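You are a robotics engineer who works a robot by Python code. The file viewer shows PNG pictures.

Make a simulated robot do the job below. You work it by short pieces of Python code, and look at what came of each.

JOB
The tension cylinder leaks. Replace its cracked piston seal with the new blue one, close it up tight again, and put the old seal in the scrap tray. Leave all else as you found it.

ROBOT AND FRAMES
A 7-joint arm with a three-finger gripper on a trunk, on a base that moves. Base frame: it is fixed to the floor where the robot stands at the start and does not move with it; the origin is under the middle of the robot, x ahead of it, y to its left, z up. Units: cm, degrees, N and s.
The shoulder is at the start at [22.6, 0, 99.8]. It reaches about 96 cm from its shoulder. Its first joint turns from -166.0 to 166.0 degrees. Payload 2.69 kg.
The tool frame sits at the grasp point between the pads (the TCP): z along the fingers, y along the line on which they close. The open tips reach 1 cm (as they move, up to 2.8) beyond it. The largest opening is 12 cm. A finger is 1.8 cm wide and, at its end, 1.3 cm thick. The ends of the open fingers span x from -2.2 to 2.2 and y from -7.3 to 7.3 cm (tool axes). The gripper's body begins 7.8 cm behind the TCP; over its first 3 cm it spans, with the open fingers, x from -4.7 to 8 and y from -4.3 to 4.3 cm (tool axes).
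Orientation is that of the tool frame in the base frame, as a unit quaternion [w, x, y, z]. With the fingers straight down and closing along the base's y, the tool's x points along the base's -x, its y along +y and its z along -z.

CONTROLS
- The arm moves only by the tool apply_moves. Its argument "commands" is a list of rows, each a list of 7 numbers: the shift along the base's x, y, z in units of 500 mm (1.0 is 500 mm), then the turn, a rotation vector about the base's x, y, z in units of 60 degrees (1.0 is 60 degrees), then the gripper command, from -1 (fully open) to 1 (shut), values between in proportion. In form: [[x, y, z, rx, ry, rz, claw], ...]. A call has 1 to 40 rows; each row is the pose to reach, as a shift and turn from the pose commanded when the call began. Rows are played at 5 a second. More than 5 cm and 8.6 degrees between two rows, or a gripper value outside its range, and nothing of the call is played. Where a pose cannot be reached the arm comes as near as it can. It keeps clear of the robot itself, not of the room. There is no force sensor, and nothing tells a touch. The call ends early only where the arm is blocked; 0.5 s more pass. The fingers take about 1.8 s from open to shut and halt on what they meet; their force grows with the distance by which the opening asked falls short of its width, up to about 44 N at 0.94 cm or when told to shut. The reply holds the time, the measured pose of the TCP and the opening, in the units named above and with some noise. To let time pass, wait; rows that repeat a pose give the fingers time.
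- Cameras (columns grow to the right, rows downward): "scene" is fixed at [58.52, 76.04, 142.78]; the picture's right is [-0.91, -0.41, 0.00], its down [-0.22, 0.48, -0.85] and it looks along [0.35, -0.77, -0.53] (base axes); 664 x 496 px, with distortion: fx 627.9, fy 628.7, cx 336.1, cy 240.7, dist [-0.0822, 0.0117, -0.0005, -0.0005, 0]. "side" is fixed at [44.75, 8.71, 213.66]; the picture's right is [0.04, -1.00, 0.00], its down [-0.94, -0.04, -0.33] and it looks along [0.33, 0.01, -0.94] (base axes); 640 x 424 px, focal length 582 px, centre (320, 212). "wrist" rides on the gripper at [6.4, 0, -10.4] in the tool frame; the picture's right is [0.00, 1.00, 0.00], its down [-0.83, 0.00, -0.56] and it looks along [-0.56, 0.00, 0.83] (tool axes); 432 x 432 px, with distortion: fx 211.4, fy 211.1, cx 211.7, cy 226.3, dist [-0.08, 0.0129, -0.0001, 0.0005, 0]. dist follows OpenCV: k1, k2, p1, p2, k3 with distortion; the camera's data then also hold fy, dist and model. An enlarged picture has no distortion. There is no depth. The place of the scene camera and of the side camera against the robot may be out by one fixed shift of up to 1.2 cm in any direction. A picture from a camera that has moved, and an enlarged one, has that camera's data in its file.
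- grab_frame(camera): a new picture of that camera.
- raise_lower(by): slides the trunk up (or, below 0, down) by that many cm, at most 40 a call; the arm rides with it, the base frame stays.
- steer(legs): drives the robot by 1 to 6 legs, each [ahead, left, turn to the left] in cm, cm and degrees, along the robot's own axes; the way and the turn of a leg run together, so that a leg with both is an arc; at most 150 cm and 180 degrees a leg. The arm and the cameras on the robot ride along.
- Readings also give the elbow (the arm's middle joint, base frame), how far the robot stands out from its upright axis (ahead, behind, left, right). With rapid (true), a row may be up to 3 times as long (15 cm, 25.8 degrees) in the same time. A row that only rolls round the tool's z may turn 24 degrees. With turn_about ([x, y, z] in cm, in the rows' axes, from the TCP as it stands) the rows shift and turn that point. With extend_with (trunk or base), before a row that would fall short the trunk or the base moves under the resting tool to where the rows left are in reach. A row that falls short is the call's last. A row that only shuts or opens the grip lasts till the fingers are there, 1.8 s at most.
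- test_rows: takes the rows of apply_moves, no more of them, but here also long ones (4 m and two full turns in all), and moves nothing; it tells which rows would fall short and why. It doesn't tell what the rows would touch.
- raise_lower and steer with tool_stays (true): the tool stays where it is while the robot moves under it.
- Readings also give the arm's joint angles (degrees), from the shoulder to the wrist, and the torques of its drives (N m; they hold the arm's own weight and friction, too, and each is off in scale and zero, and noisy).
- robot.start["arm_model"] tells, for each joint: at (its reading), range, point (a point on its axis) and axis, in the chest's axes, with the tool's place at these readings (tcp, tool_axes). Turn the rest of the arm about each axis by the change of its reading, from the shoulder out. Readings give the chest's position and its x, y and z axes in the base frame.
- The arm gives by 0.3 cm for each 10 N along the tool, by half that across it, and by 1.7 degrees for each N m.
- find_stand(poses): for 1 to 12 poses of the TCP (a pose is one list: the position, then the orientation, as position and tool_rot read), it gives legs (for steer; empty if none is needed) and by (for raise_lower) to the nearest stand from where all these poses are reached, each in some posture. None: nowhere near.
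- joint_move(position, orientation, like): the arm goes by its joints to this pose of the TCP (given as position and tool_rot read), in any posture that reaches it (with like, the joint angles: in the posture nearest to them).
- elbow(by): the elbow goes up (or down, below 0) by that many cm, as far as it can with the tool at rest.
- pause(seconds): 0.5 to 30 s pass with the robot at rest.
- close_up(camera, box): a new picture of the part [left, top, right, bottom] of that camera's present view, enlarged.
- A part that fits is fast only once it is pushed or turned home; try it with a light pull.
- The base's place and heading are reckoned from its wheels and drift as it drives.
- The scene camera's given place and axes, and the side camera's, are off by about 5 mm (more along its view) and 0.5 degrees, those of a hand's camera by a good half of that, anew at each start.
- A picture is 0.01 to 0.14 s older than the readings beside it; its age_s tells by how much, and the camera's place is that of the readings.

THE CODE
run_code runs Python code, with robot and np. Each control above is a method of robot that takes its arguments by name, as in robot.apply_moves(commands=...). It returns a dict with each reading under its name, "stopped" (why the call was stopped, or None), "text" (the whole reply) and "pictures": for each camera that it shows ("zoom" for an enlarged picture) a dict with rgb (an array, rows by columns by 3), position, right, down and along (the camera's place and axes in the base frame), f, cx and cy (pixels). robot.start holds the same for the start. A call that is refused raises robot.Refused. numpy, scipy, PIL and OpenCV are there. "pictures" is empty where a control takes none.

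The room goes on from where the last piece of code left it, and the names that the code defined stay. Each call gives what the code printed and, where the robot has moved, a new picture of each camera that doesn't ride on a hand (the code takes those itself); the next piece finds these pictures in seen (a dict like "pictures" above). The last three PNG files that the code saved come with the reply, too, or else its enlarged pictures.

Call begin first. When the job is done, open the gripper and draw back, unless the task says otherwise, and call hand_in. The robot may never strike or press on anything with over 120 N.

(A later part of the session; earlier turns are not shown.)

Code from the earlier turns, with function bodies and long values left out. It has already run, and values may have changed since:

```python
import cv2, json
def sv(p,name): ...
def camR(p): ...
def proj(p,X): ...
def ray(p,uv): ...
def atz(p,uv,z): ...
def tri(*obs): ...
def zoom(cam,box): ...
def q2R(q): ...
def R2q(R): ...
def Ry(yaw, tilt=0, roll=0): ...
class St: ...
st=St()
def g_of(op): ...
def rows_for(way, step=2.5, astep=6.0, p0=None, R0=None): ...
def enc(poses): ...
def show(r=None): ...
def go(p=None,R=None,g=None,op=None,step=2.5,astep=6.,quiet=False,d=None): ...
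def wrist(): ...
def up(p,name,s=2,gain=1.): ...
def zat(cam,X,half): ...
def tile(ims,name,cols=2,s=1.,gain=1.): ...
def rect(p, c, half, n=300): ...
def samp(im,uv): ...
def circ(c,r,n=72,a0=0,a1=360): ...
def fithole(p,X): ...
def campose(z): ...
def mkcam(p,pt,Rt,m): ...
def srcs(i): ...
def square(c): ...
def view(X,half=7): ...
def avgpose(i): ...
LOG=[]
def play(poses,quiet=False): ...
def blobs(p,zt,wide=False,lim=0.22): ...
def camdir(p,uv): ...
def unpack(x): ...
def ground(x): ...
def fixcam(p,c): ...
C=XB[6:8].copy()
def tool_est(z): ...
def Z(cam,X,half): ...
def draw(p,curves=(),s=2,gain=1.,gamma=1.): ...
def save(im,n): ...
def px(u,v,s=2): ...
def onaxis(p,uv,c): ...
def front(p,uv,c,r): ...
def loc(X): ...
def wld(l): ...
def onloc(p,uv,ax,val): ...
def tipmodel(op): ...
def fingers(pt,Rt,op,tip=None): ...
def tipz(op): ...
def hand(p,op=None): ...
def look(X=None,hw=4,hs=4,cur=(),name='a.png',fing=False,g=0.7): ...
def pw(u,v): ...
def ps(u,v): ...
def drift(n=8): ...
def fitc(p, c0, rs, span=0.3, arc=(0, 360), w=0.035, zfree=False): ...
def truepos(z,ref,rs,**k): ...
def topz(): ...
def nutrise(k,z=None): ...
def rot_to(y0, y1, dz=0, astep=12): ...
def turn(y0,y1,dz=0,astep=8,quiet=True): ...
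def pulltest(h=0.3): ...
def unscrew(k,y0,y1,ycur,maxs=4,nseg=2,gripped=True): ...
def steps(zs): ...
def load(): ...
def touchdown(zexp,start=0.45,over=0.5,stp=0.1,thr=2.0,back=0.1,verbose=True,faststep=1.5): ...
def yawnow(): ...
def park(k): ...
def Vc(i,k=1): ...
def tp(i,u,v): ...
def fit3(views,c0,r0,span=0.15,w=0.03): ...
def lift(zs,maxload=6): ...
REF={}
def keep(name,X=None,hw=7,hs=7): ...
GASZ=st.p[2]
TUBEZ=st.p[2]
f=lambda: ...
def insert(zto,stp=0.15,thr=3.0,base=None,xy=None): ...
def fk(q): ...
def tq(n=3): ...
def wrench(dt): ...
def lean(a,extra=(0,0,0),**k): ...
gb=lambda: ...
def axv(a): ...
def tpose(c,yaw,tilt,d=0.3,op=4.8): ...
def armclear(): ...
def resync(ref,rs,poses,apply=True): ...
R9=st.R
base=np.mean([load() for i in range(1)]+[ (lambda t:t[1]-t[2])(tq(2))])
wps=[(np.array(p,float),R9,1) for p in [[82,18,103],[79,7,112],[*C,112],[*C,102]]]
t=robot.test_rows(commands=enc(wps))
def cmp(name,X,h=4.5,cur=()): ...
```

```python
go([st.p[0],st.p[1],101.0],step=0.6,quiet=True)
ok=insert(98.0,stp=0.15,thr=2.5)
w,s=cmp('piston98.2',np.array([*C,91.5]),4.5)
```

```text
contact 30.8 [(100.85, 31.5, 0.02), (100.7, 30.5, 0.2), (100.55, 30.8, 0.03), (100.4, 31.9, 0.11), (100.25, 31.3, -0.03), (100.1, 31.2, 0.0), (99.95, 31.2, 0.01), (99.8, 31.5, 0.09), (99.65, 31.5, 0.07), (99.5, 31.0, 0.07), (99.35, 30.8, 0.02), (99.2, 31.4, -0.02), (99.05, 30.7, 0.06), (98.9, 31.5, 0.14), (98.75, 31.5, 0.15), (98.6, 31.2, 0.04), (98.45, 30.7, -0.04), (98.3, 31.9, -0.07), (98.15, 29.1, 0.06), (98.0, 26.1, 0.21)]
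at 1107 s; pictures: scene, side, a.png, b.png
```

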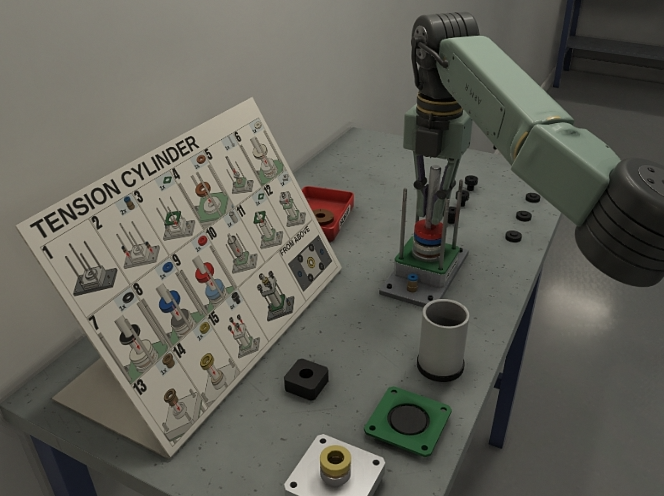

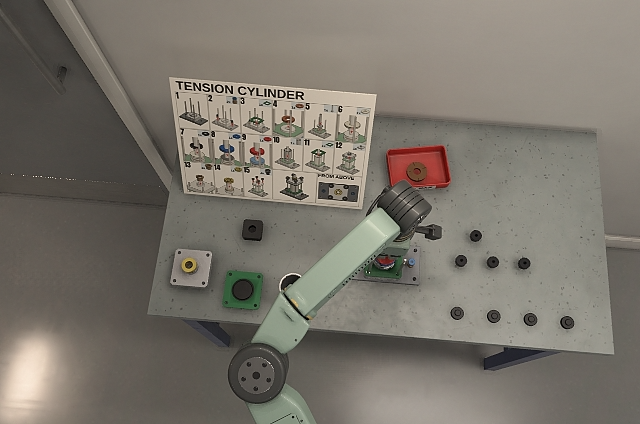

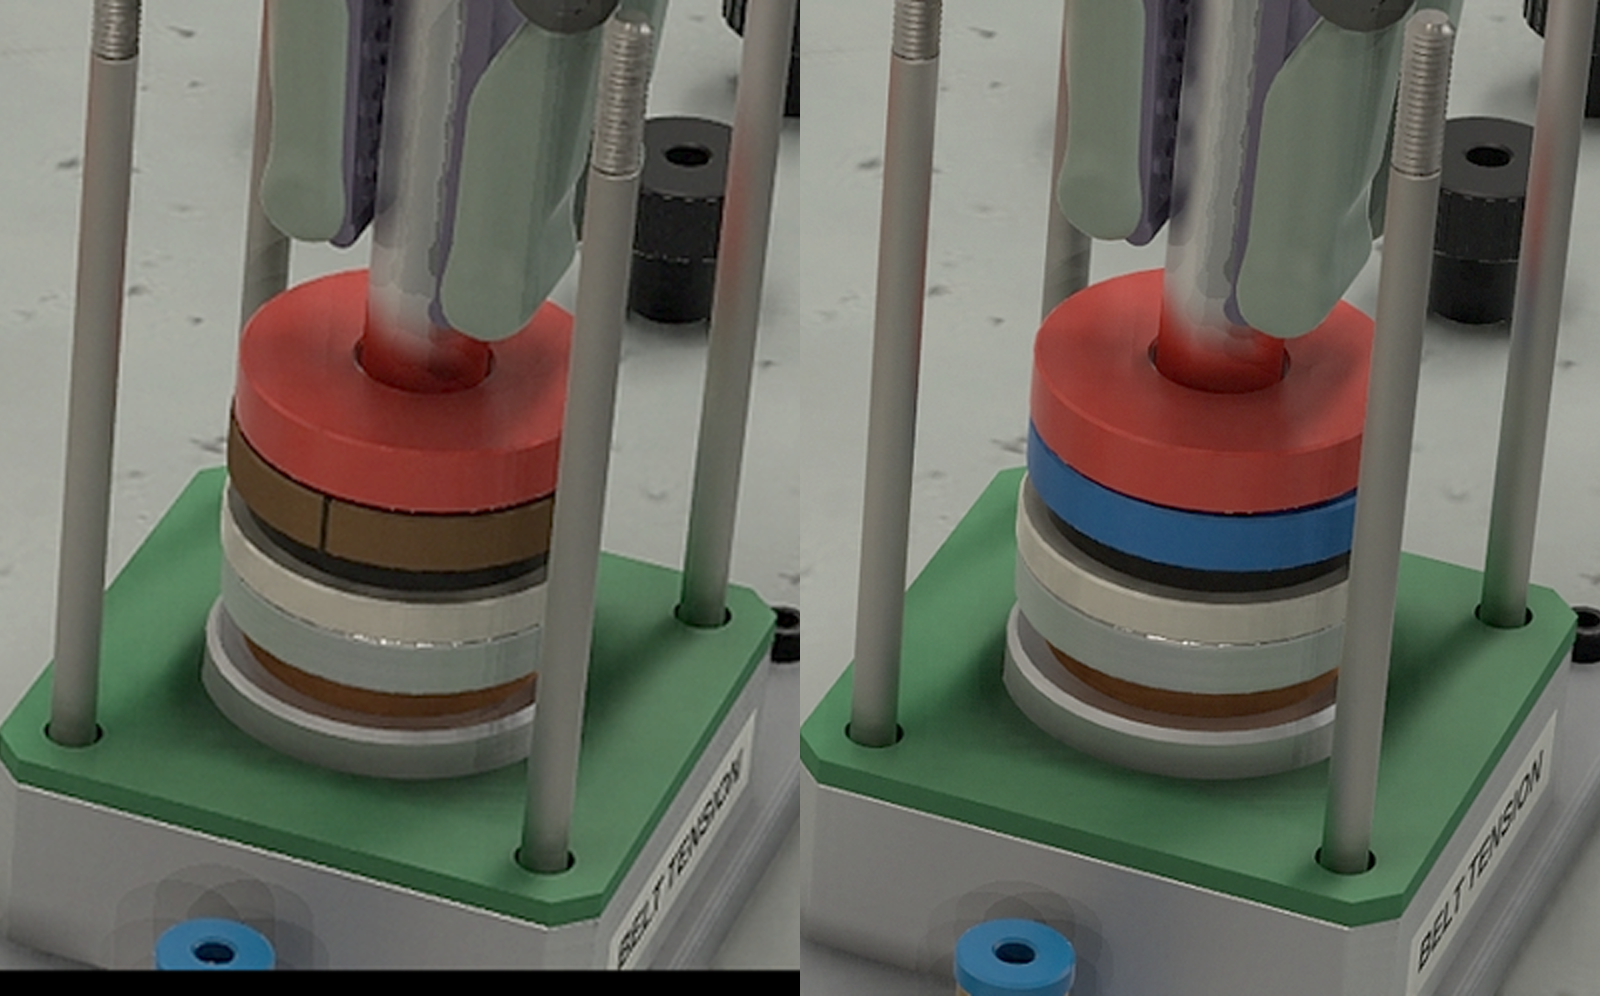

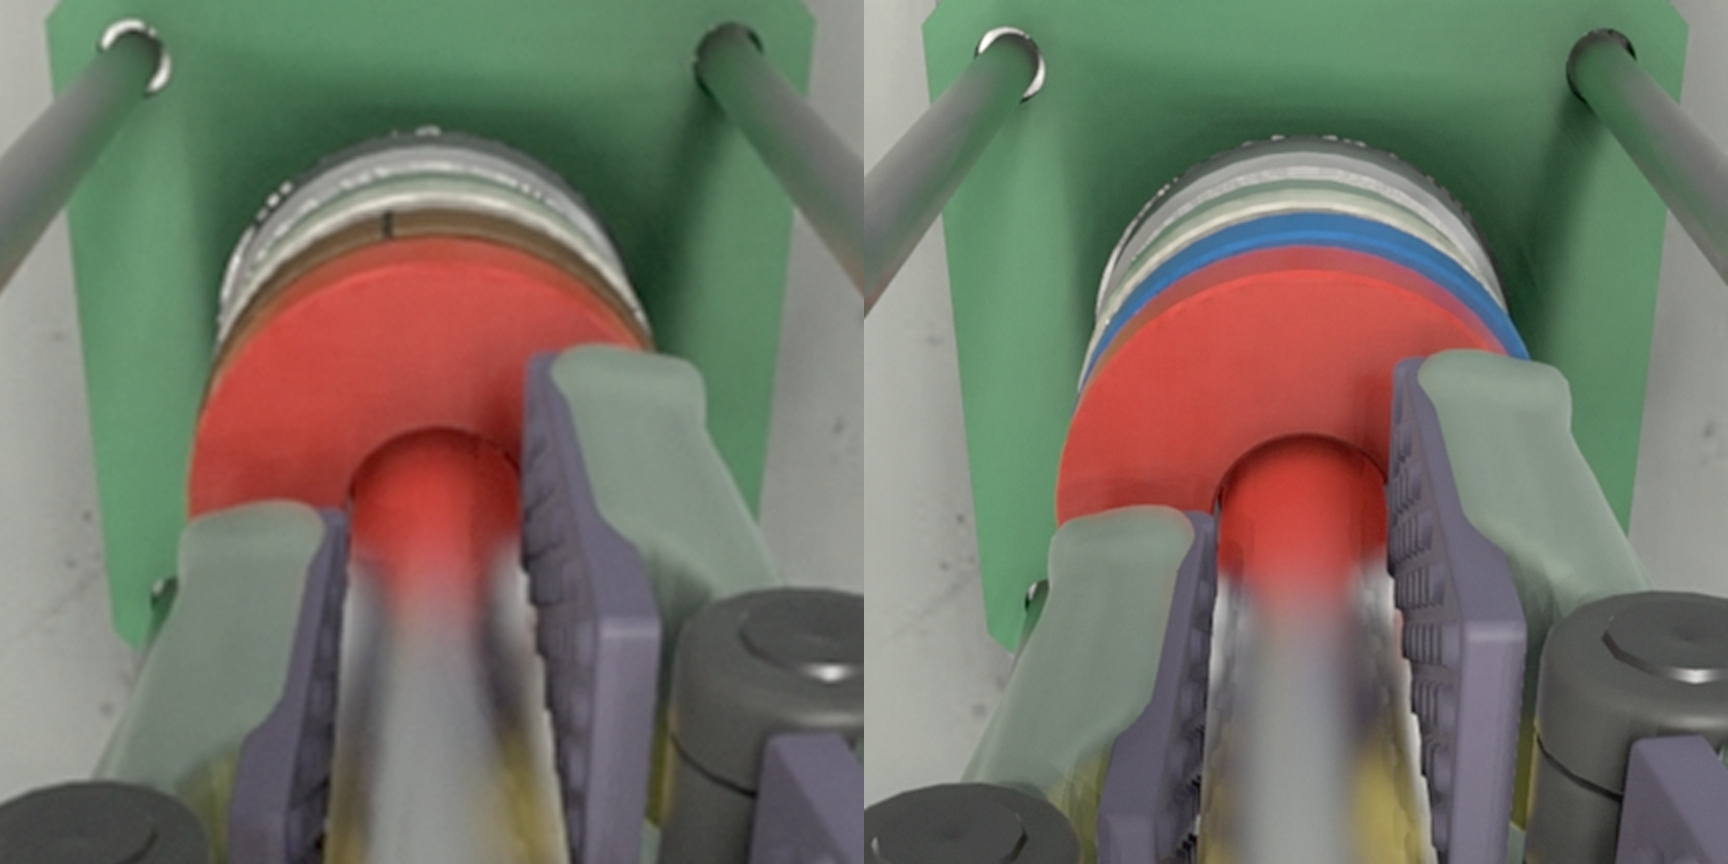

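```python
go([st.p[0],st.p[1],98.25],quiet=True); go(d=[-0.04,0,0],quiet=True)
for z in [98.0,97.8,97.6]:
    go([st.p[0],st.p[1],z],quiet=True); print(z,round(load(),1),LOG[-1][1])
go([st.p[0],st.p[1],98.15],step=0.3,quiet=True); print(load())
go(op=2.0,quiet=True); go(op=3.0,quiet=True); go([st.p[0],st.p[1],108],step=1.5,quiet=True)
z=Z('wrist',[*C,98],6); c1,s1_=fitc(z,[*C,93.56],[(2.33,0)],arc=(180,360)); c2,s2_=fitc(z,[*C,103.66],[(0.55,0)]); print(c1,s1_,c2,s2_)
zs_=Z('scene',[*C,96],9)
save(np.hstack([draw(z,[circ(c1,2.33,48),circ(c2,0.55,24)],2,1.3,.7),draw(zs_,[circ([*C,93.56],2.33,48),circ([*C,103.66],0.55,24)],2,1.3,.7)[60:924,300:1000]]),'a.png')
go([74,8,108],quiet=True); go([70.25,14.94,101],op=7)
z=Z('wrist',[70.25,14.94,93.7],4.5); c,s=fitc(z,[70.25,14.94,93.7],[(2.9,0),(2.55,0)]); print(c,s,TUBEZ)
save(draw(z,[circ(c,2.9,60),circ(c,2.55,60)],2,1.3,.7),'b.png')
```

```text
98.0 26.8 [0.052 0.112 0.21 ]
97.8 24.1 [0.042 0.102 0.41 ]
97.6 21.0 [0.032 0.102 0.6  ]
29.1
[78.228 -4.638 93.56 ] 0.5577918 [ 78.242  -4.486 103.66 ] 0.4670391
t 1116.3 p [70.32, 14.99, 101.07] ypr [86.92  0.17  0.16] err [0.07 0.05 0.07] op 6.99 j [-66.9, 105.4, 73.0, 94.2, 72.6, 105.2, 61.0] tq [0.3, 18.41, -9.13, -1.44, -0.02, 0.39, 0.44] stop None
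[70.386 14.916 93.7  ] 0.4102037 93.65000000000003
at 1116 s; pictures: scene, side, a.png, b.png
```

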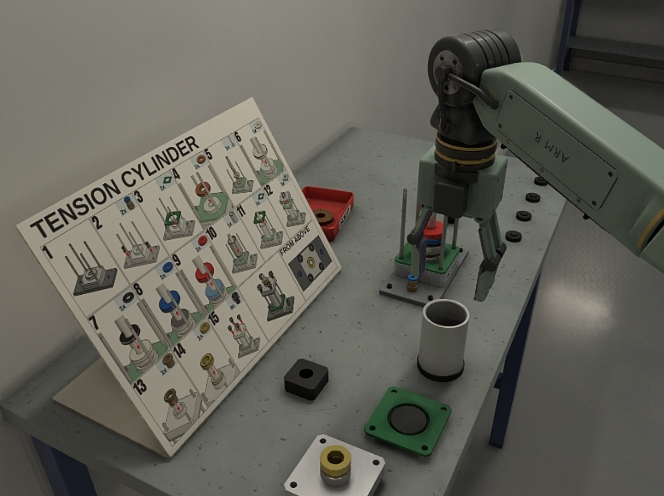

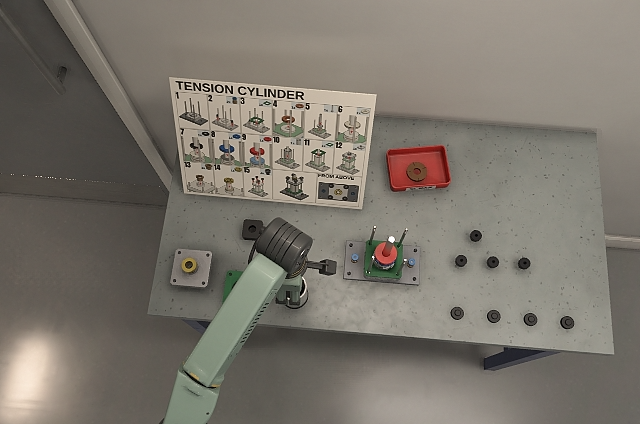

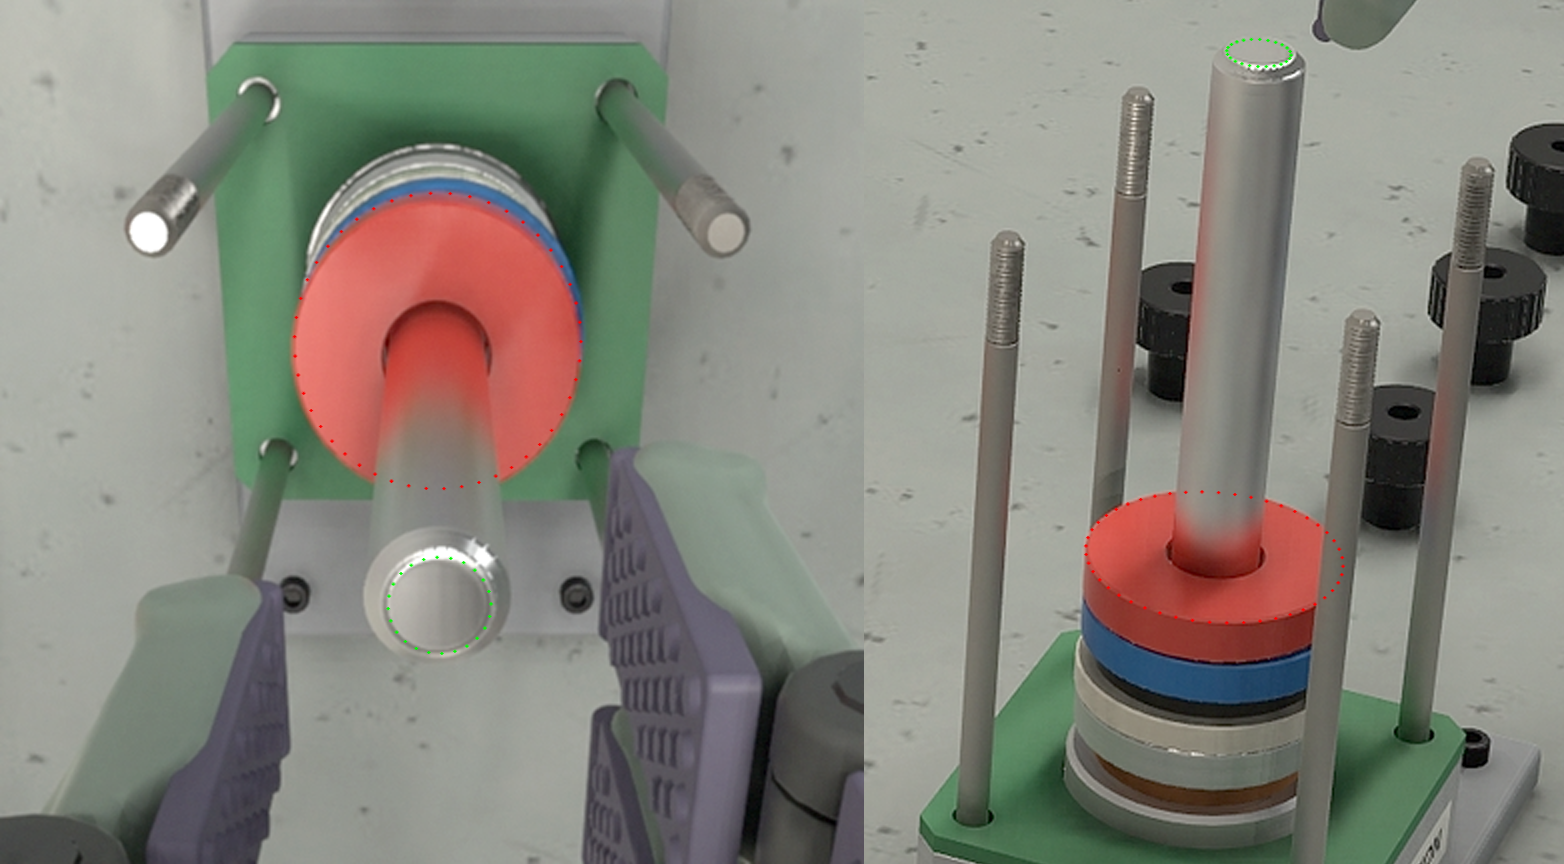

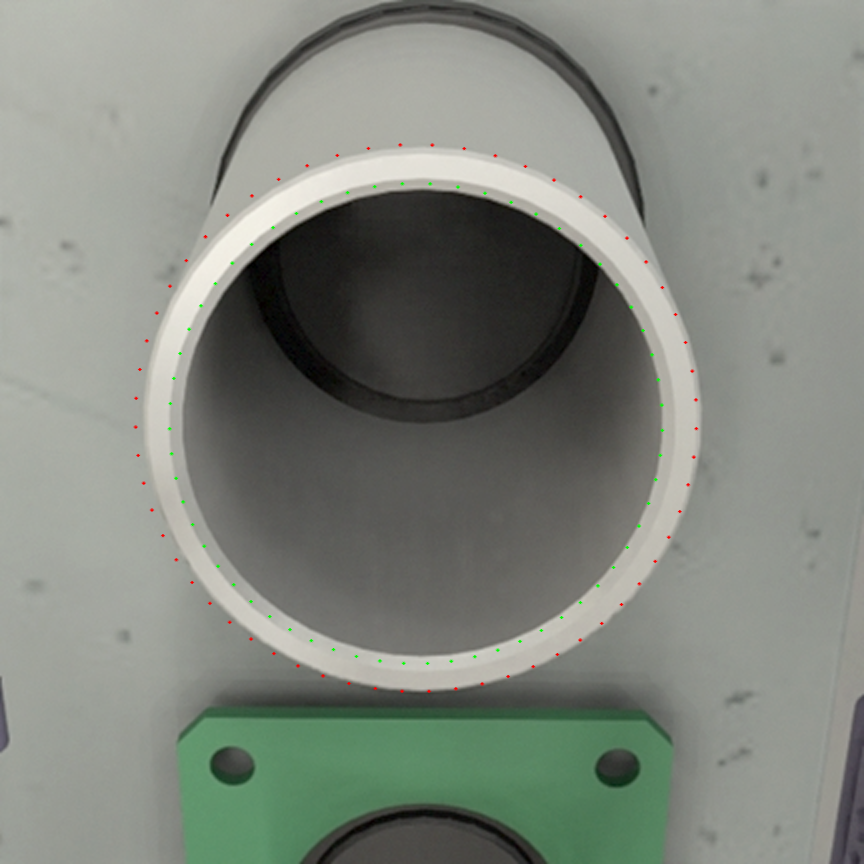

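```python
go([70.28,14.93,93.75],step=1.2); go(op=6.2,quiet=True); go(g=1)
lift([94.0,94.5,95.5],maxload=6)
X=st.p-[0,0,0.08]
z=Z('wrist',X,4.5); c,s=fitc(z,X,[(2.88,0),(2.5,-0.08)]); print(c,s,c-z['tcp'])
save(draw(z,[circ(c,2.88,60),circ(c-[0,0,.08],2.5,60)],2,1.3,.7),'b.png')
go([70.28,14.93,108],step=2,quiet=True)
wps=[(np.array(p,float),R9,1) for p in [[70.3,10,112.8],[74,2,112.8],[*C,112.8],[*C,102.6]]]
t=robot.test_rows(commands=enc(wps)); print(t['text']); print(st.last['joint angles'])
```

```text
t 1118.2 p [70.25, 15.03, 93.76] ypr [86.92  0.17  0.16] err [-0.03  0.1   0.01] op 6.99 j [-68.9, 103.5, 81.0, 99.5, 75.0, 96.5, 60.4] tq [-1.53, 17.12, -9.41, -0.64, 0.2, 0.21, 0.38] stop None
t 1119.7 p [70.24, 14.91, 93.95] ypr [87.08  0.17  0.16] err [-0.04 -0.02  0.2 ] op 5.74 j [-68.9, 103.5, 80.9, 99.5, 74.9, 96.6, 60.4] tq [-0.65, 17.02, -9.19, -1.17, 0.0, 0.25, 0.43] stop None
26.21 [(94.0, 28.8, [-0.05, 0.01, 0.02], 5.74), (94.5, 28.7, [-0.02, 0.04, 0.06], 5.74), (95.5, 27.8, [0.0, -0.11, 0.01], 5.74)]
[70.258 14.818 95.42 ] 0.51150274 [-0.041 -0.063 -0.105]
every row is in reach
[-65.5, 113.9, 71.8, 86.1, 66.0, 108.3, 64.5]
at 1124 s; pictures: scene, side, b.png
```

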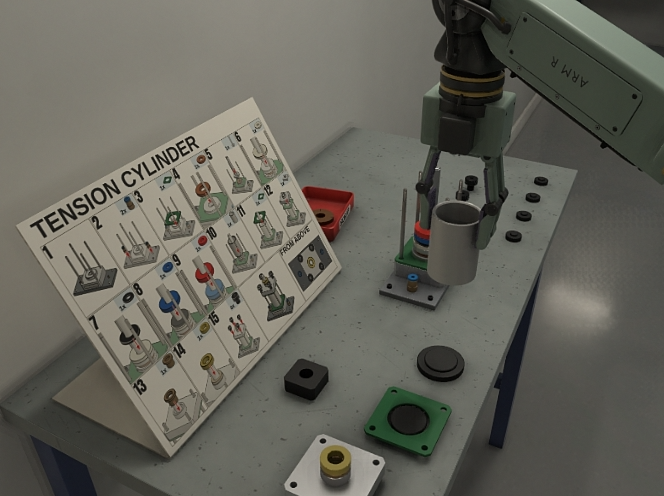

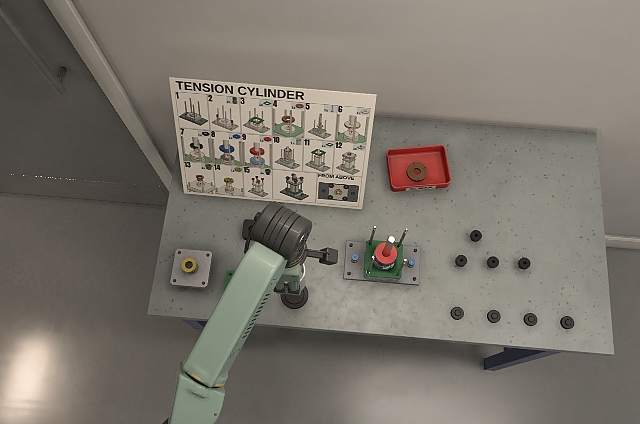

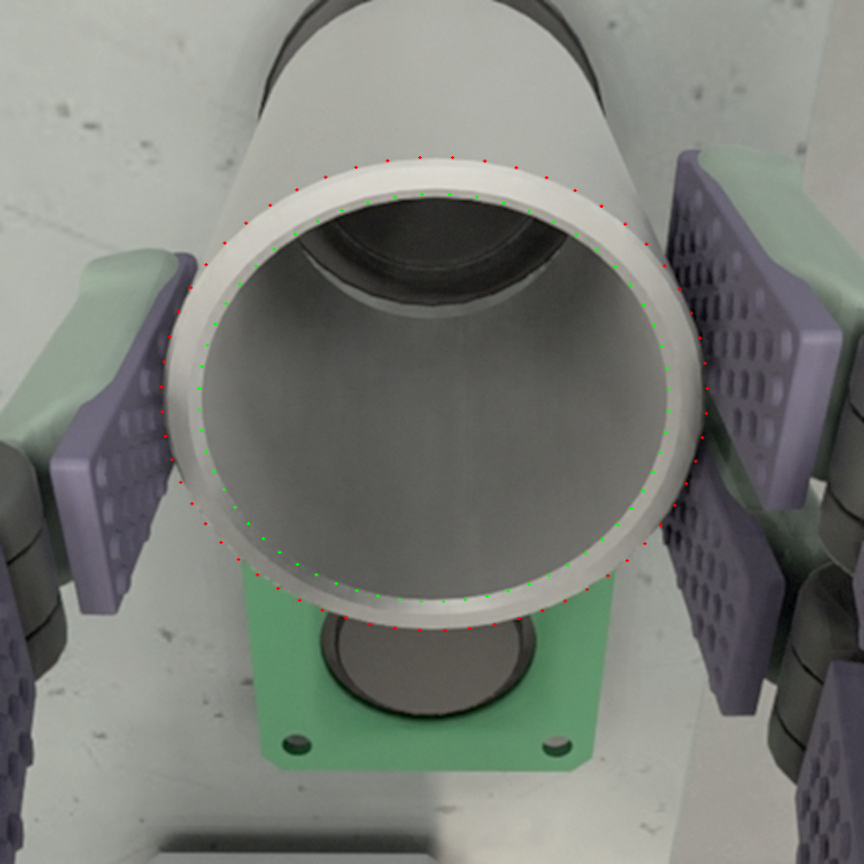

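```python
st.last=robot.elbow(by=2); print(st.last['joint angles'],np.array(st.last['position'])-st.p)
for p,R_,g in wps[:3]: go(p,step=2,quiet=True)
show(st.last)
go([C[0],C[1]+0.04,106],step=1.2,quiet=True); go([C[0],C[1]+0.04,102.6],step=1)
w,s=cmp('tube102.6',np.array([*C,96.0]),6,cur=[circ([*C,94.5],2.9,48)])
```

```text
[-66.3, 116.1, 74.2, 86.4, 63.8, 105.8, 65.5] [ 0.04 -0.05  0.04]
t 1128.2 p [78.33, -4.49, 112.83] ypr [87.08  0.09  0.24] err [ 0.01 -0.02  0.03] op 5.74 j [-32.6, 120.4, 80.5, 63.9, 65.2, 110.7, 54.5] tq [-0.67, 20.09, -7.93, -2.15, 0.03, 0.13, 0.38] stop None
t 1131.0 p [78.36, -4.45, 102.62] ypr [87.08  0.17  0.32] err [ 0.04 -0.02  0.02] op 5.74 j [-37.8, 113.0, 82.9, 78.0, 68.4, 101.1, 49.2] tq [-0.47, 20.0, -8.97, -2.23, 0.0, 0.26, 0.41] stop None
at 1131 s; pictures: scene, side, a.png, b.png
```

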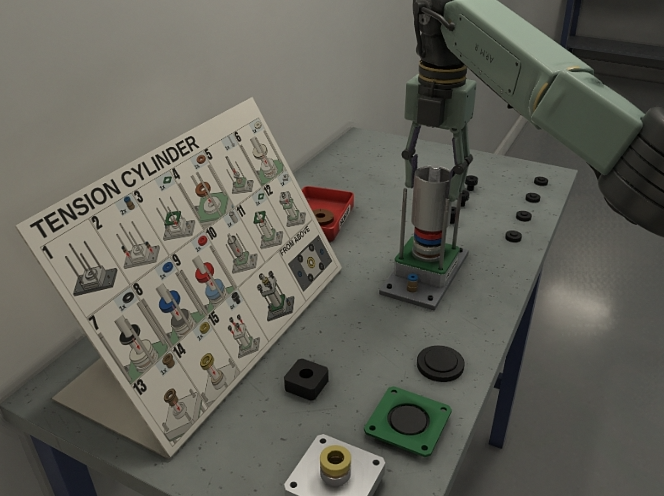

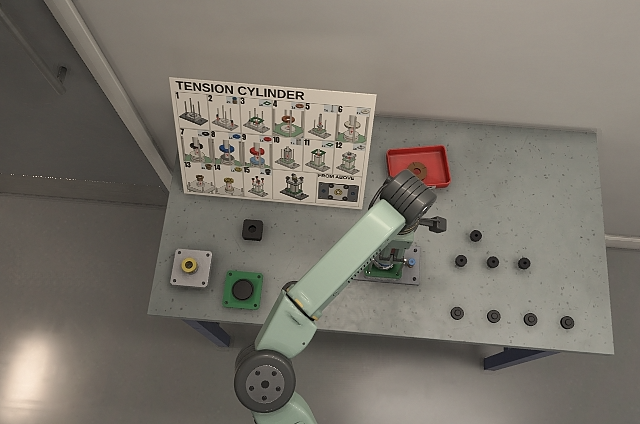

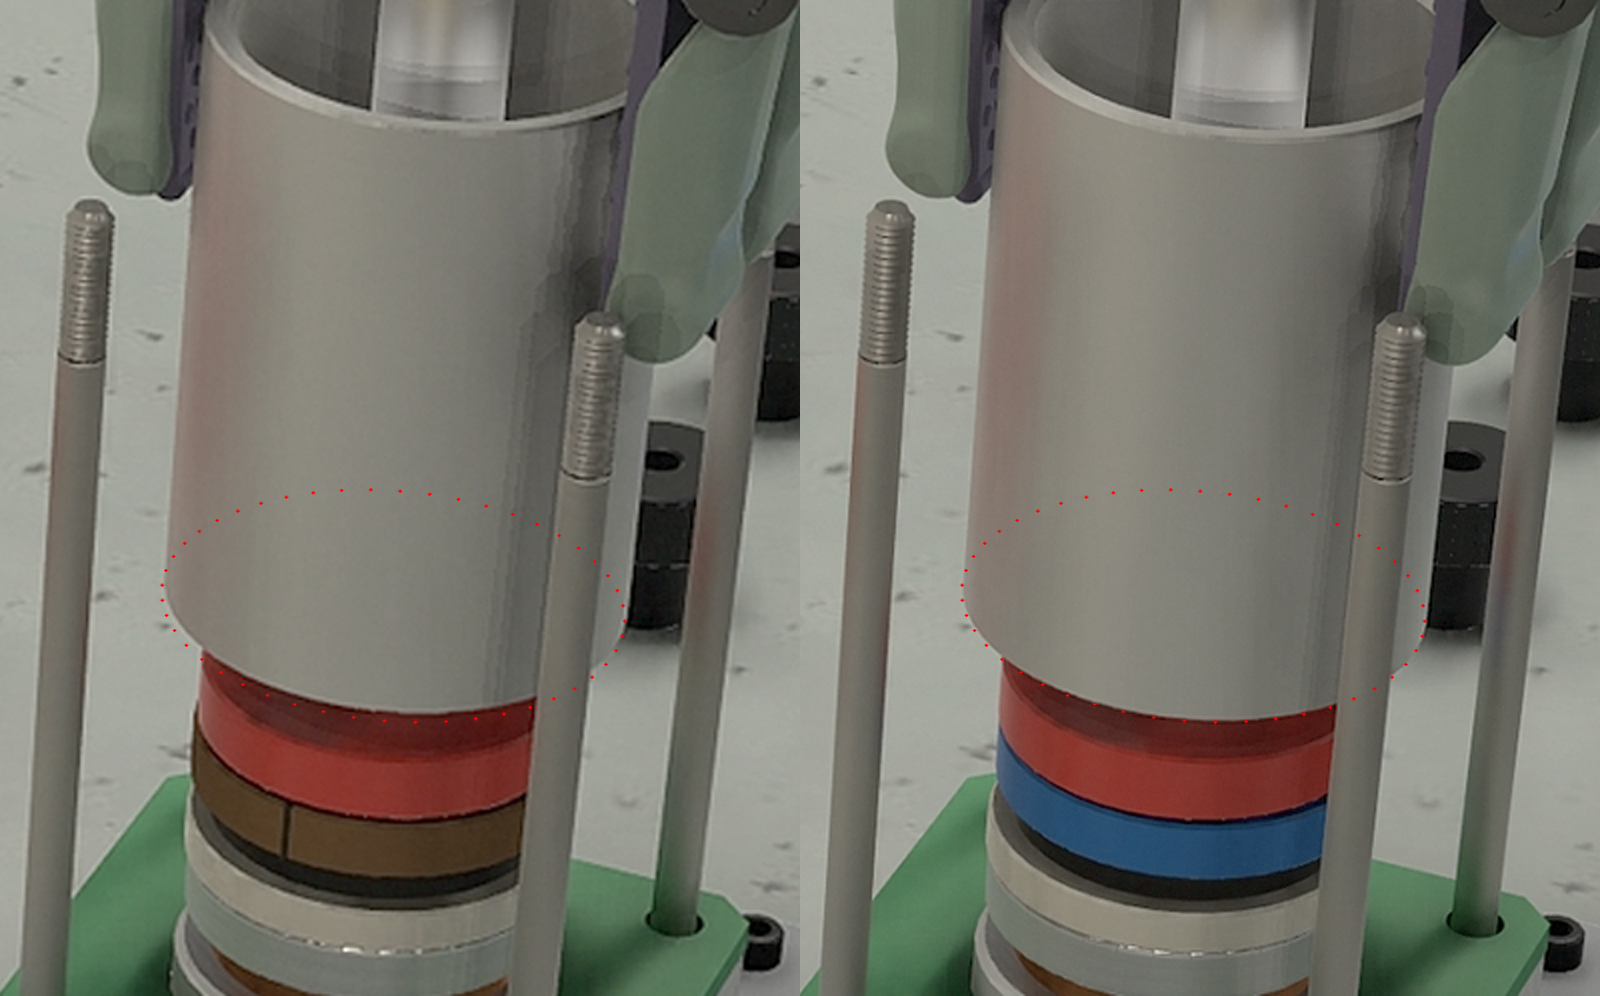

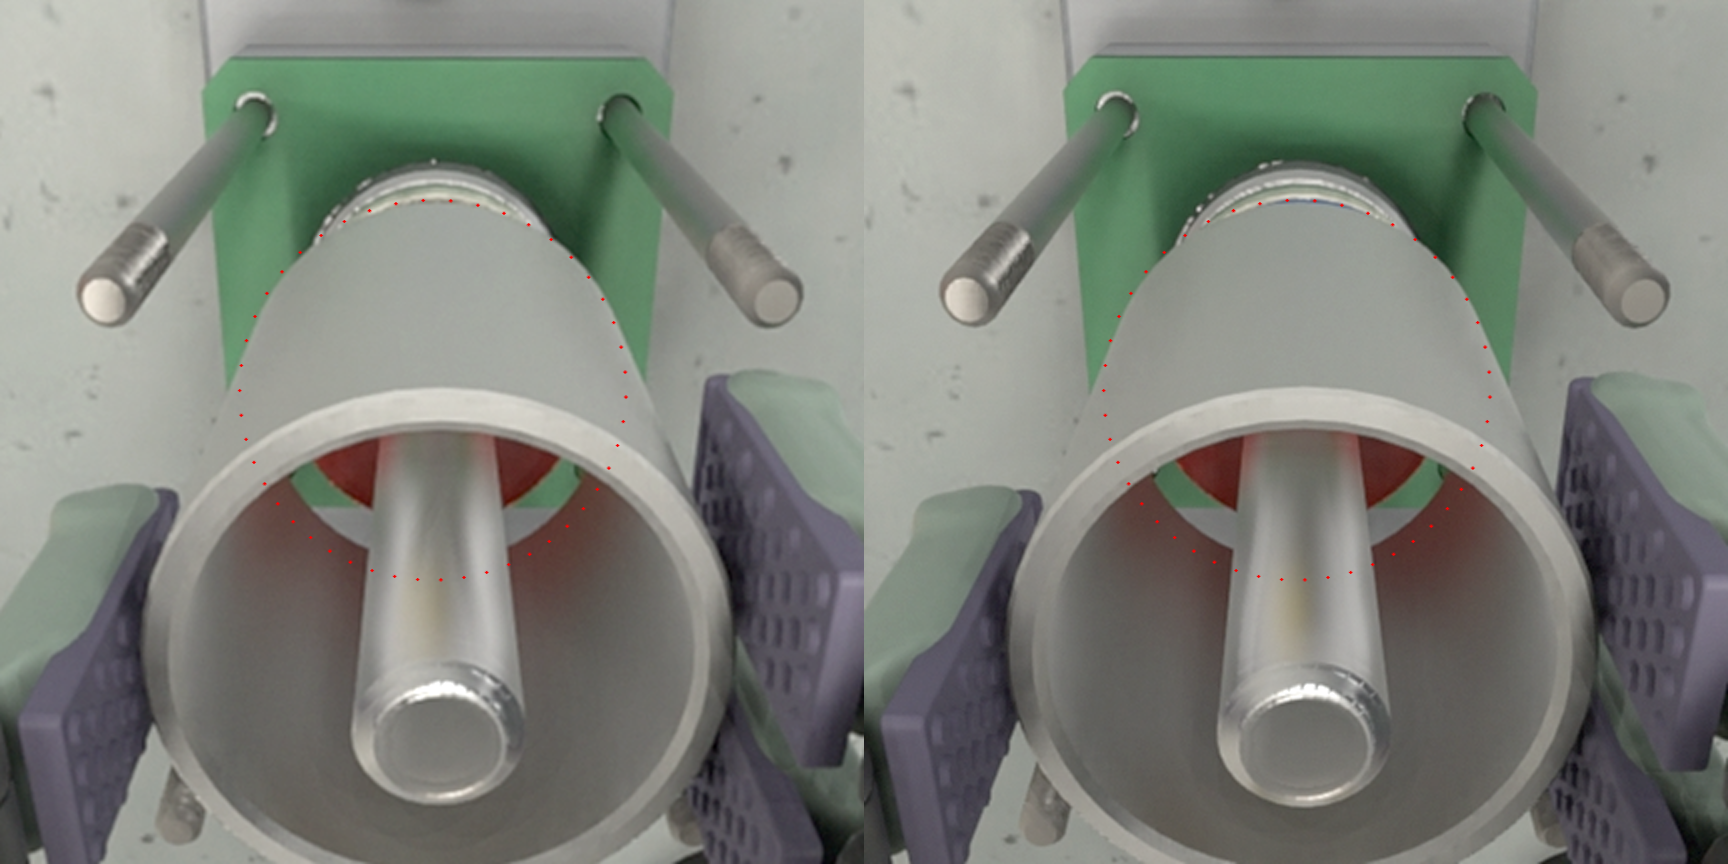

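```python
go([st.p[0],st.p[1],102.3],quiet=True)
ok=insert(96.5,stp=0.15,thr=2.8)
w,s=cmp('tube96.8',np.array([*C,92.5]),6)
```

```text
contact 29.1 [(102.15, 28.3, -0.06), (102.0, 29.1, -0.1), (101.85, 29.1, -0.06), (101.7, 28.8, 0.04), (101.55, 28.8, 0.03), (101.4, 28.2, 0.0), (101.25, 29.0, 0.06), (101.1, 28.7, -0.02), (100.95, 28.7, -0.05), (100.8, 29.2, 0.08), (100.65, 28.6, 0.04), (100.5, 28.6, 0.03), (100.35, 28.6, 0.03), (100.2, 28.8, 0.08), (100.05, 28.6, -0.03), (99.9, 28.9, 0.06), (99.75, 28.5, 0.14), (99.6, 29.2, 0.13), (99.45, 28.8, 0.06), (99.3, 29.1, 0.11), (99.15, 29.3, 0.07), (99.0, 28.8, 0.11), (98.85, 28.2, 0.1), (98.7, 29.2, 0.1), (98.55, 29.1, 0.05), (98.4, 28.8, 0.11), (98.25, 29.2, 0.13), (98.1, 28.7, 0.08), (97.95, 29.0, 0.04), (97.8, 29.6, 0.12), (97.65, 29.5, 0.08), (97.5, 28.4, -0.04), (97.35, 28.3, 0.03), (97.2, 29.2, 0.15), (97.05, 29.0, 0.04), (96.9, 29.0, 0.07), (96.75, 26.0, 0.22)]
at 1152 s; pictures: scene, side, a.png, b.png
```

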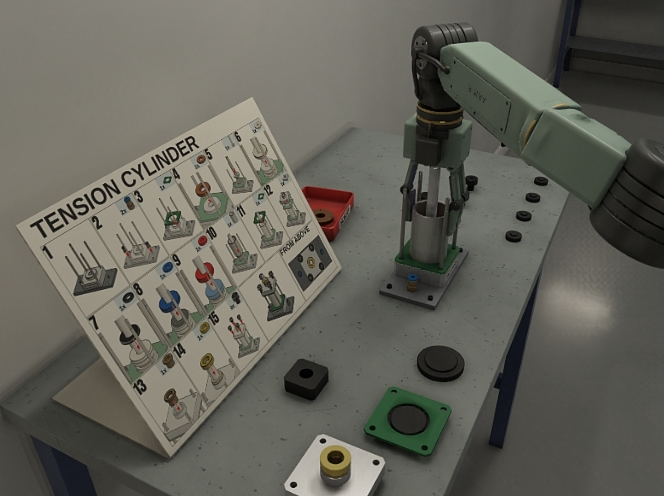

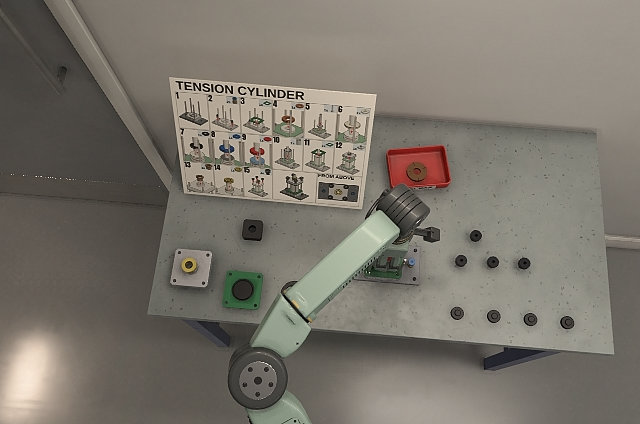

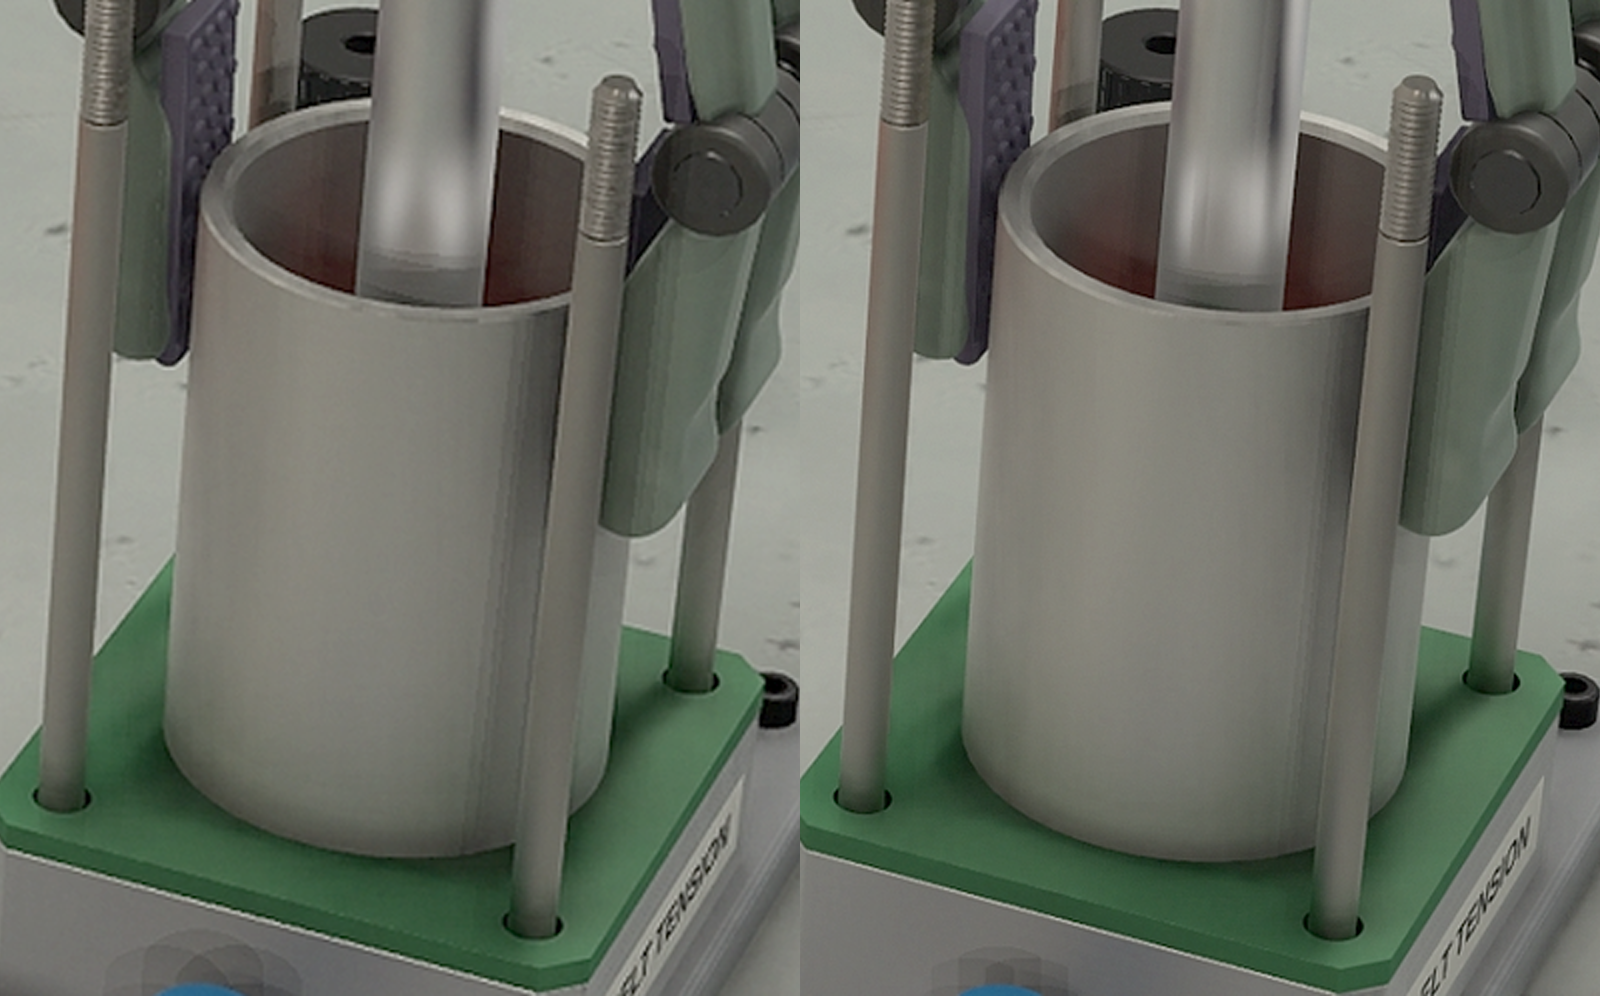

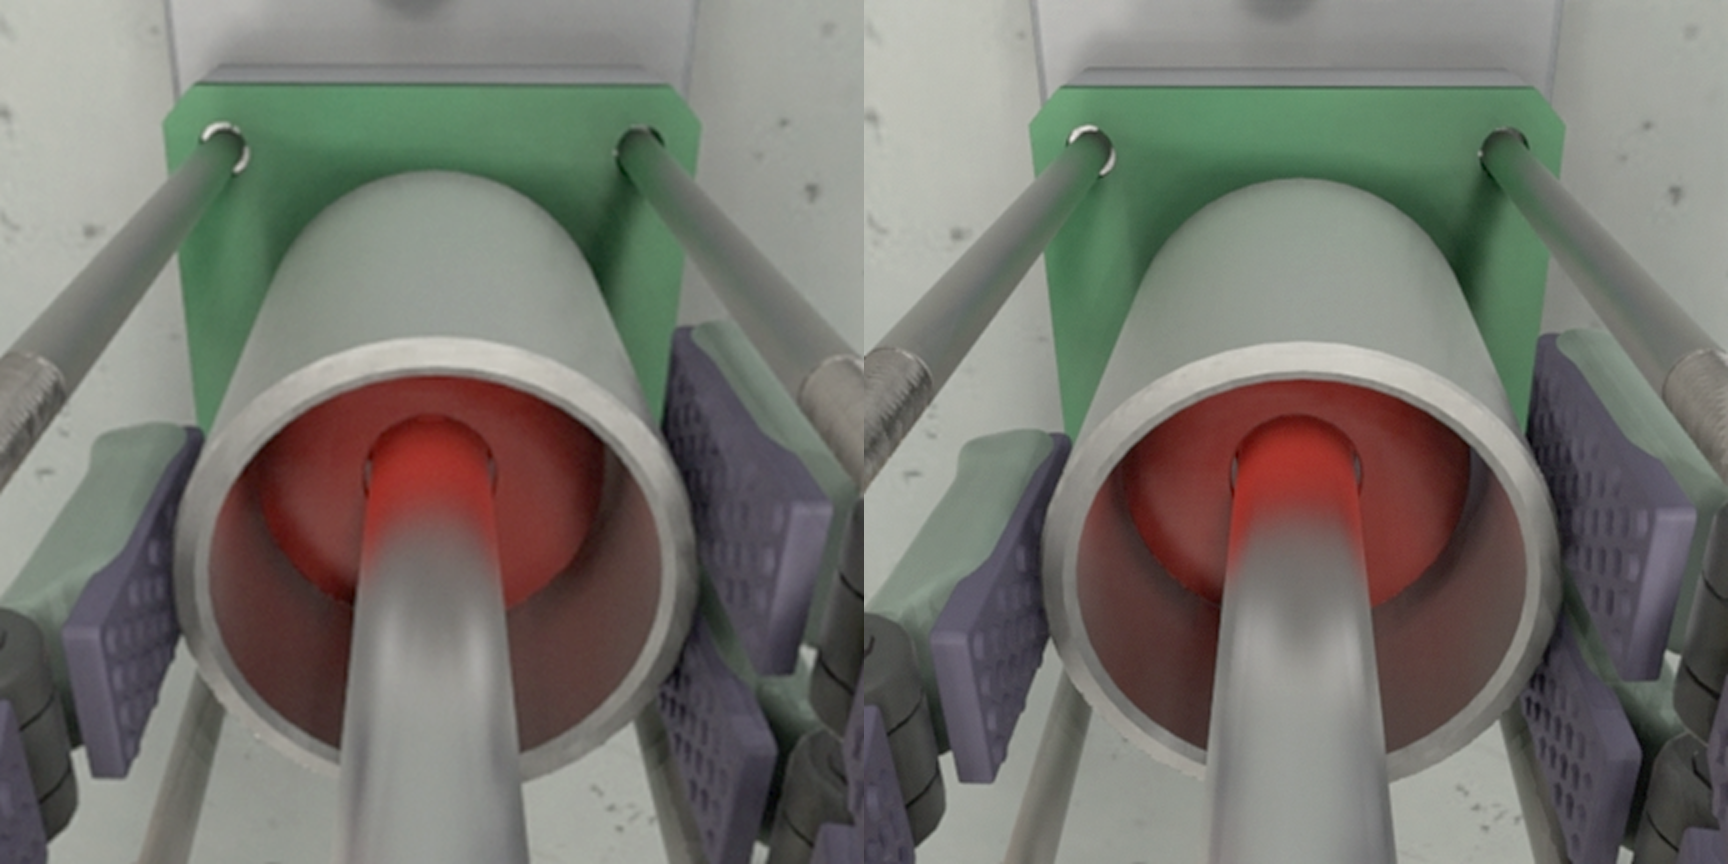

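```python
go([st.p[0],st.p[1],97.0],quiet=True); go(d=[0,-0.05,0],quiet=True); b0=load()
tr=[]
for z in [96.8,96.6,96.4,96.2,96.1,96.5,96.9,97.05,97.2,97.35]:
    go([st.p[0],st.p[1],z],quiet=True); tr.append((z,round(load()-b0,1),round(float(LOG[-1][1][2]),2)))
    if load()-b0>2.5: break
print(tr)
for z in [96.9,96.6,96.3,96.1,96.5,96.85]:
    go([st.p[0],st.p[1],z],quiet=True)
go(op=6.2,quiet=True); go(op=7,quiet=True); lift([97.5,99],maxload=4); go([st.p[0],st.p[1],108],step=1.5,quiet=True)
z=Z('wrist',[*C,97],6); c1,s1_=fitc(z,[*C,96.78],[(2.86,0),(2.5,-0.08)]); print(c1,s1_)
zs_=Z('scene',[*C,96],9)
save(np.hstack([draw(z,[circ(c1,2.86,48)],2,1.3,.7),draw(zs_,[circ([*C,96.78],2.86,48),circ([*C,103.66],0.55,24)],2,1.3,.7)[60:924,300:1000]]),'a.png')
go([74,10,108],quiet=True); go([70.81,26.41,98],op=9.6,quiet=True);go([70.81,26.41,93])
G0=np.array([70.81,26.41,86.05])
z=Z('wrist',G0,6); save(draw(z,[circ(G0,2.55,48)],2,1.3,.7),'b.png'); print(GASZ)
```

```text
[(96.8, -0.8, 0.14), (96.6, -4.9, 0.34), (96.4, -7.7, 0.54), (96.2, -10.7, 0.74), (96.1, -12.6, 0.84), (96.5, -6.4, 0.44), (96.9, -1.6, 0.04), (97.05, 0.3, -0.07), (97.2, -0.2, 0.04), (97.35, -0.3, -0.11)]
28.27 [(97.5, 28.6, [0.12, -0.06, -0.07], 7.04), (99.0, 29.4, [0.0, 0.11, 0.04], 7.04)]
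[78.362 -4.442 96.78 ] 0.5580859
t 1169.0 p [70.91, 26.36, 92.89] ypr [87.08  0.08  0.08] err [ 0.1  -0.05 -0.11] op 9.64 j [-73.9, 101.3, 82.8, 88.2, 78.6, 97.5, 77.1] tq [-1.17, 18.77, -9.28, 0.14, 0.03, 0.18, 0.45] stop None
87.43000000000004
at 1169 s; pictures: scene, side, a.png, b.png
```

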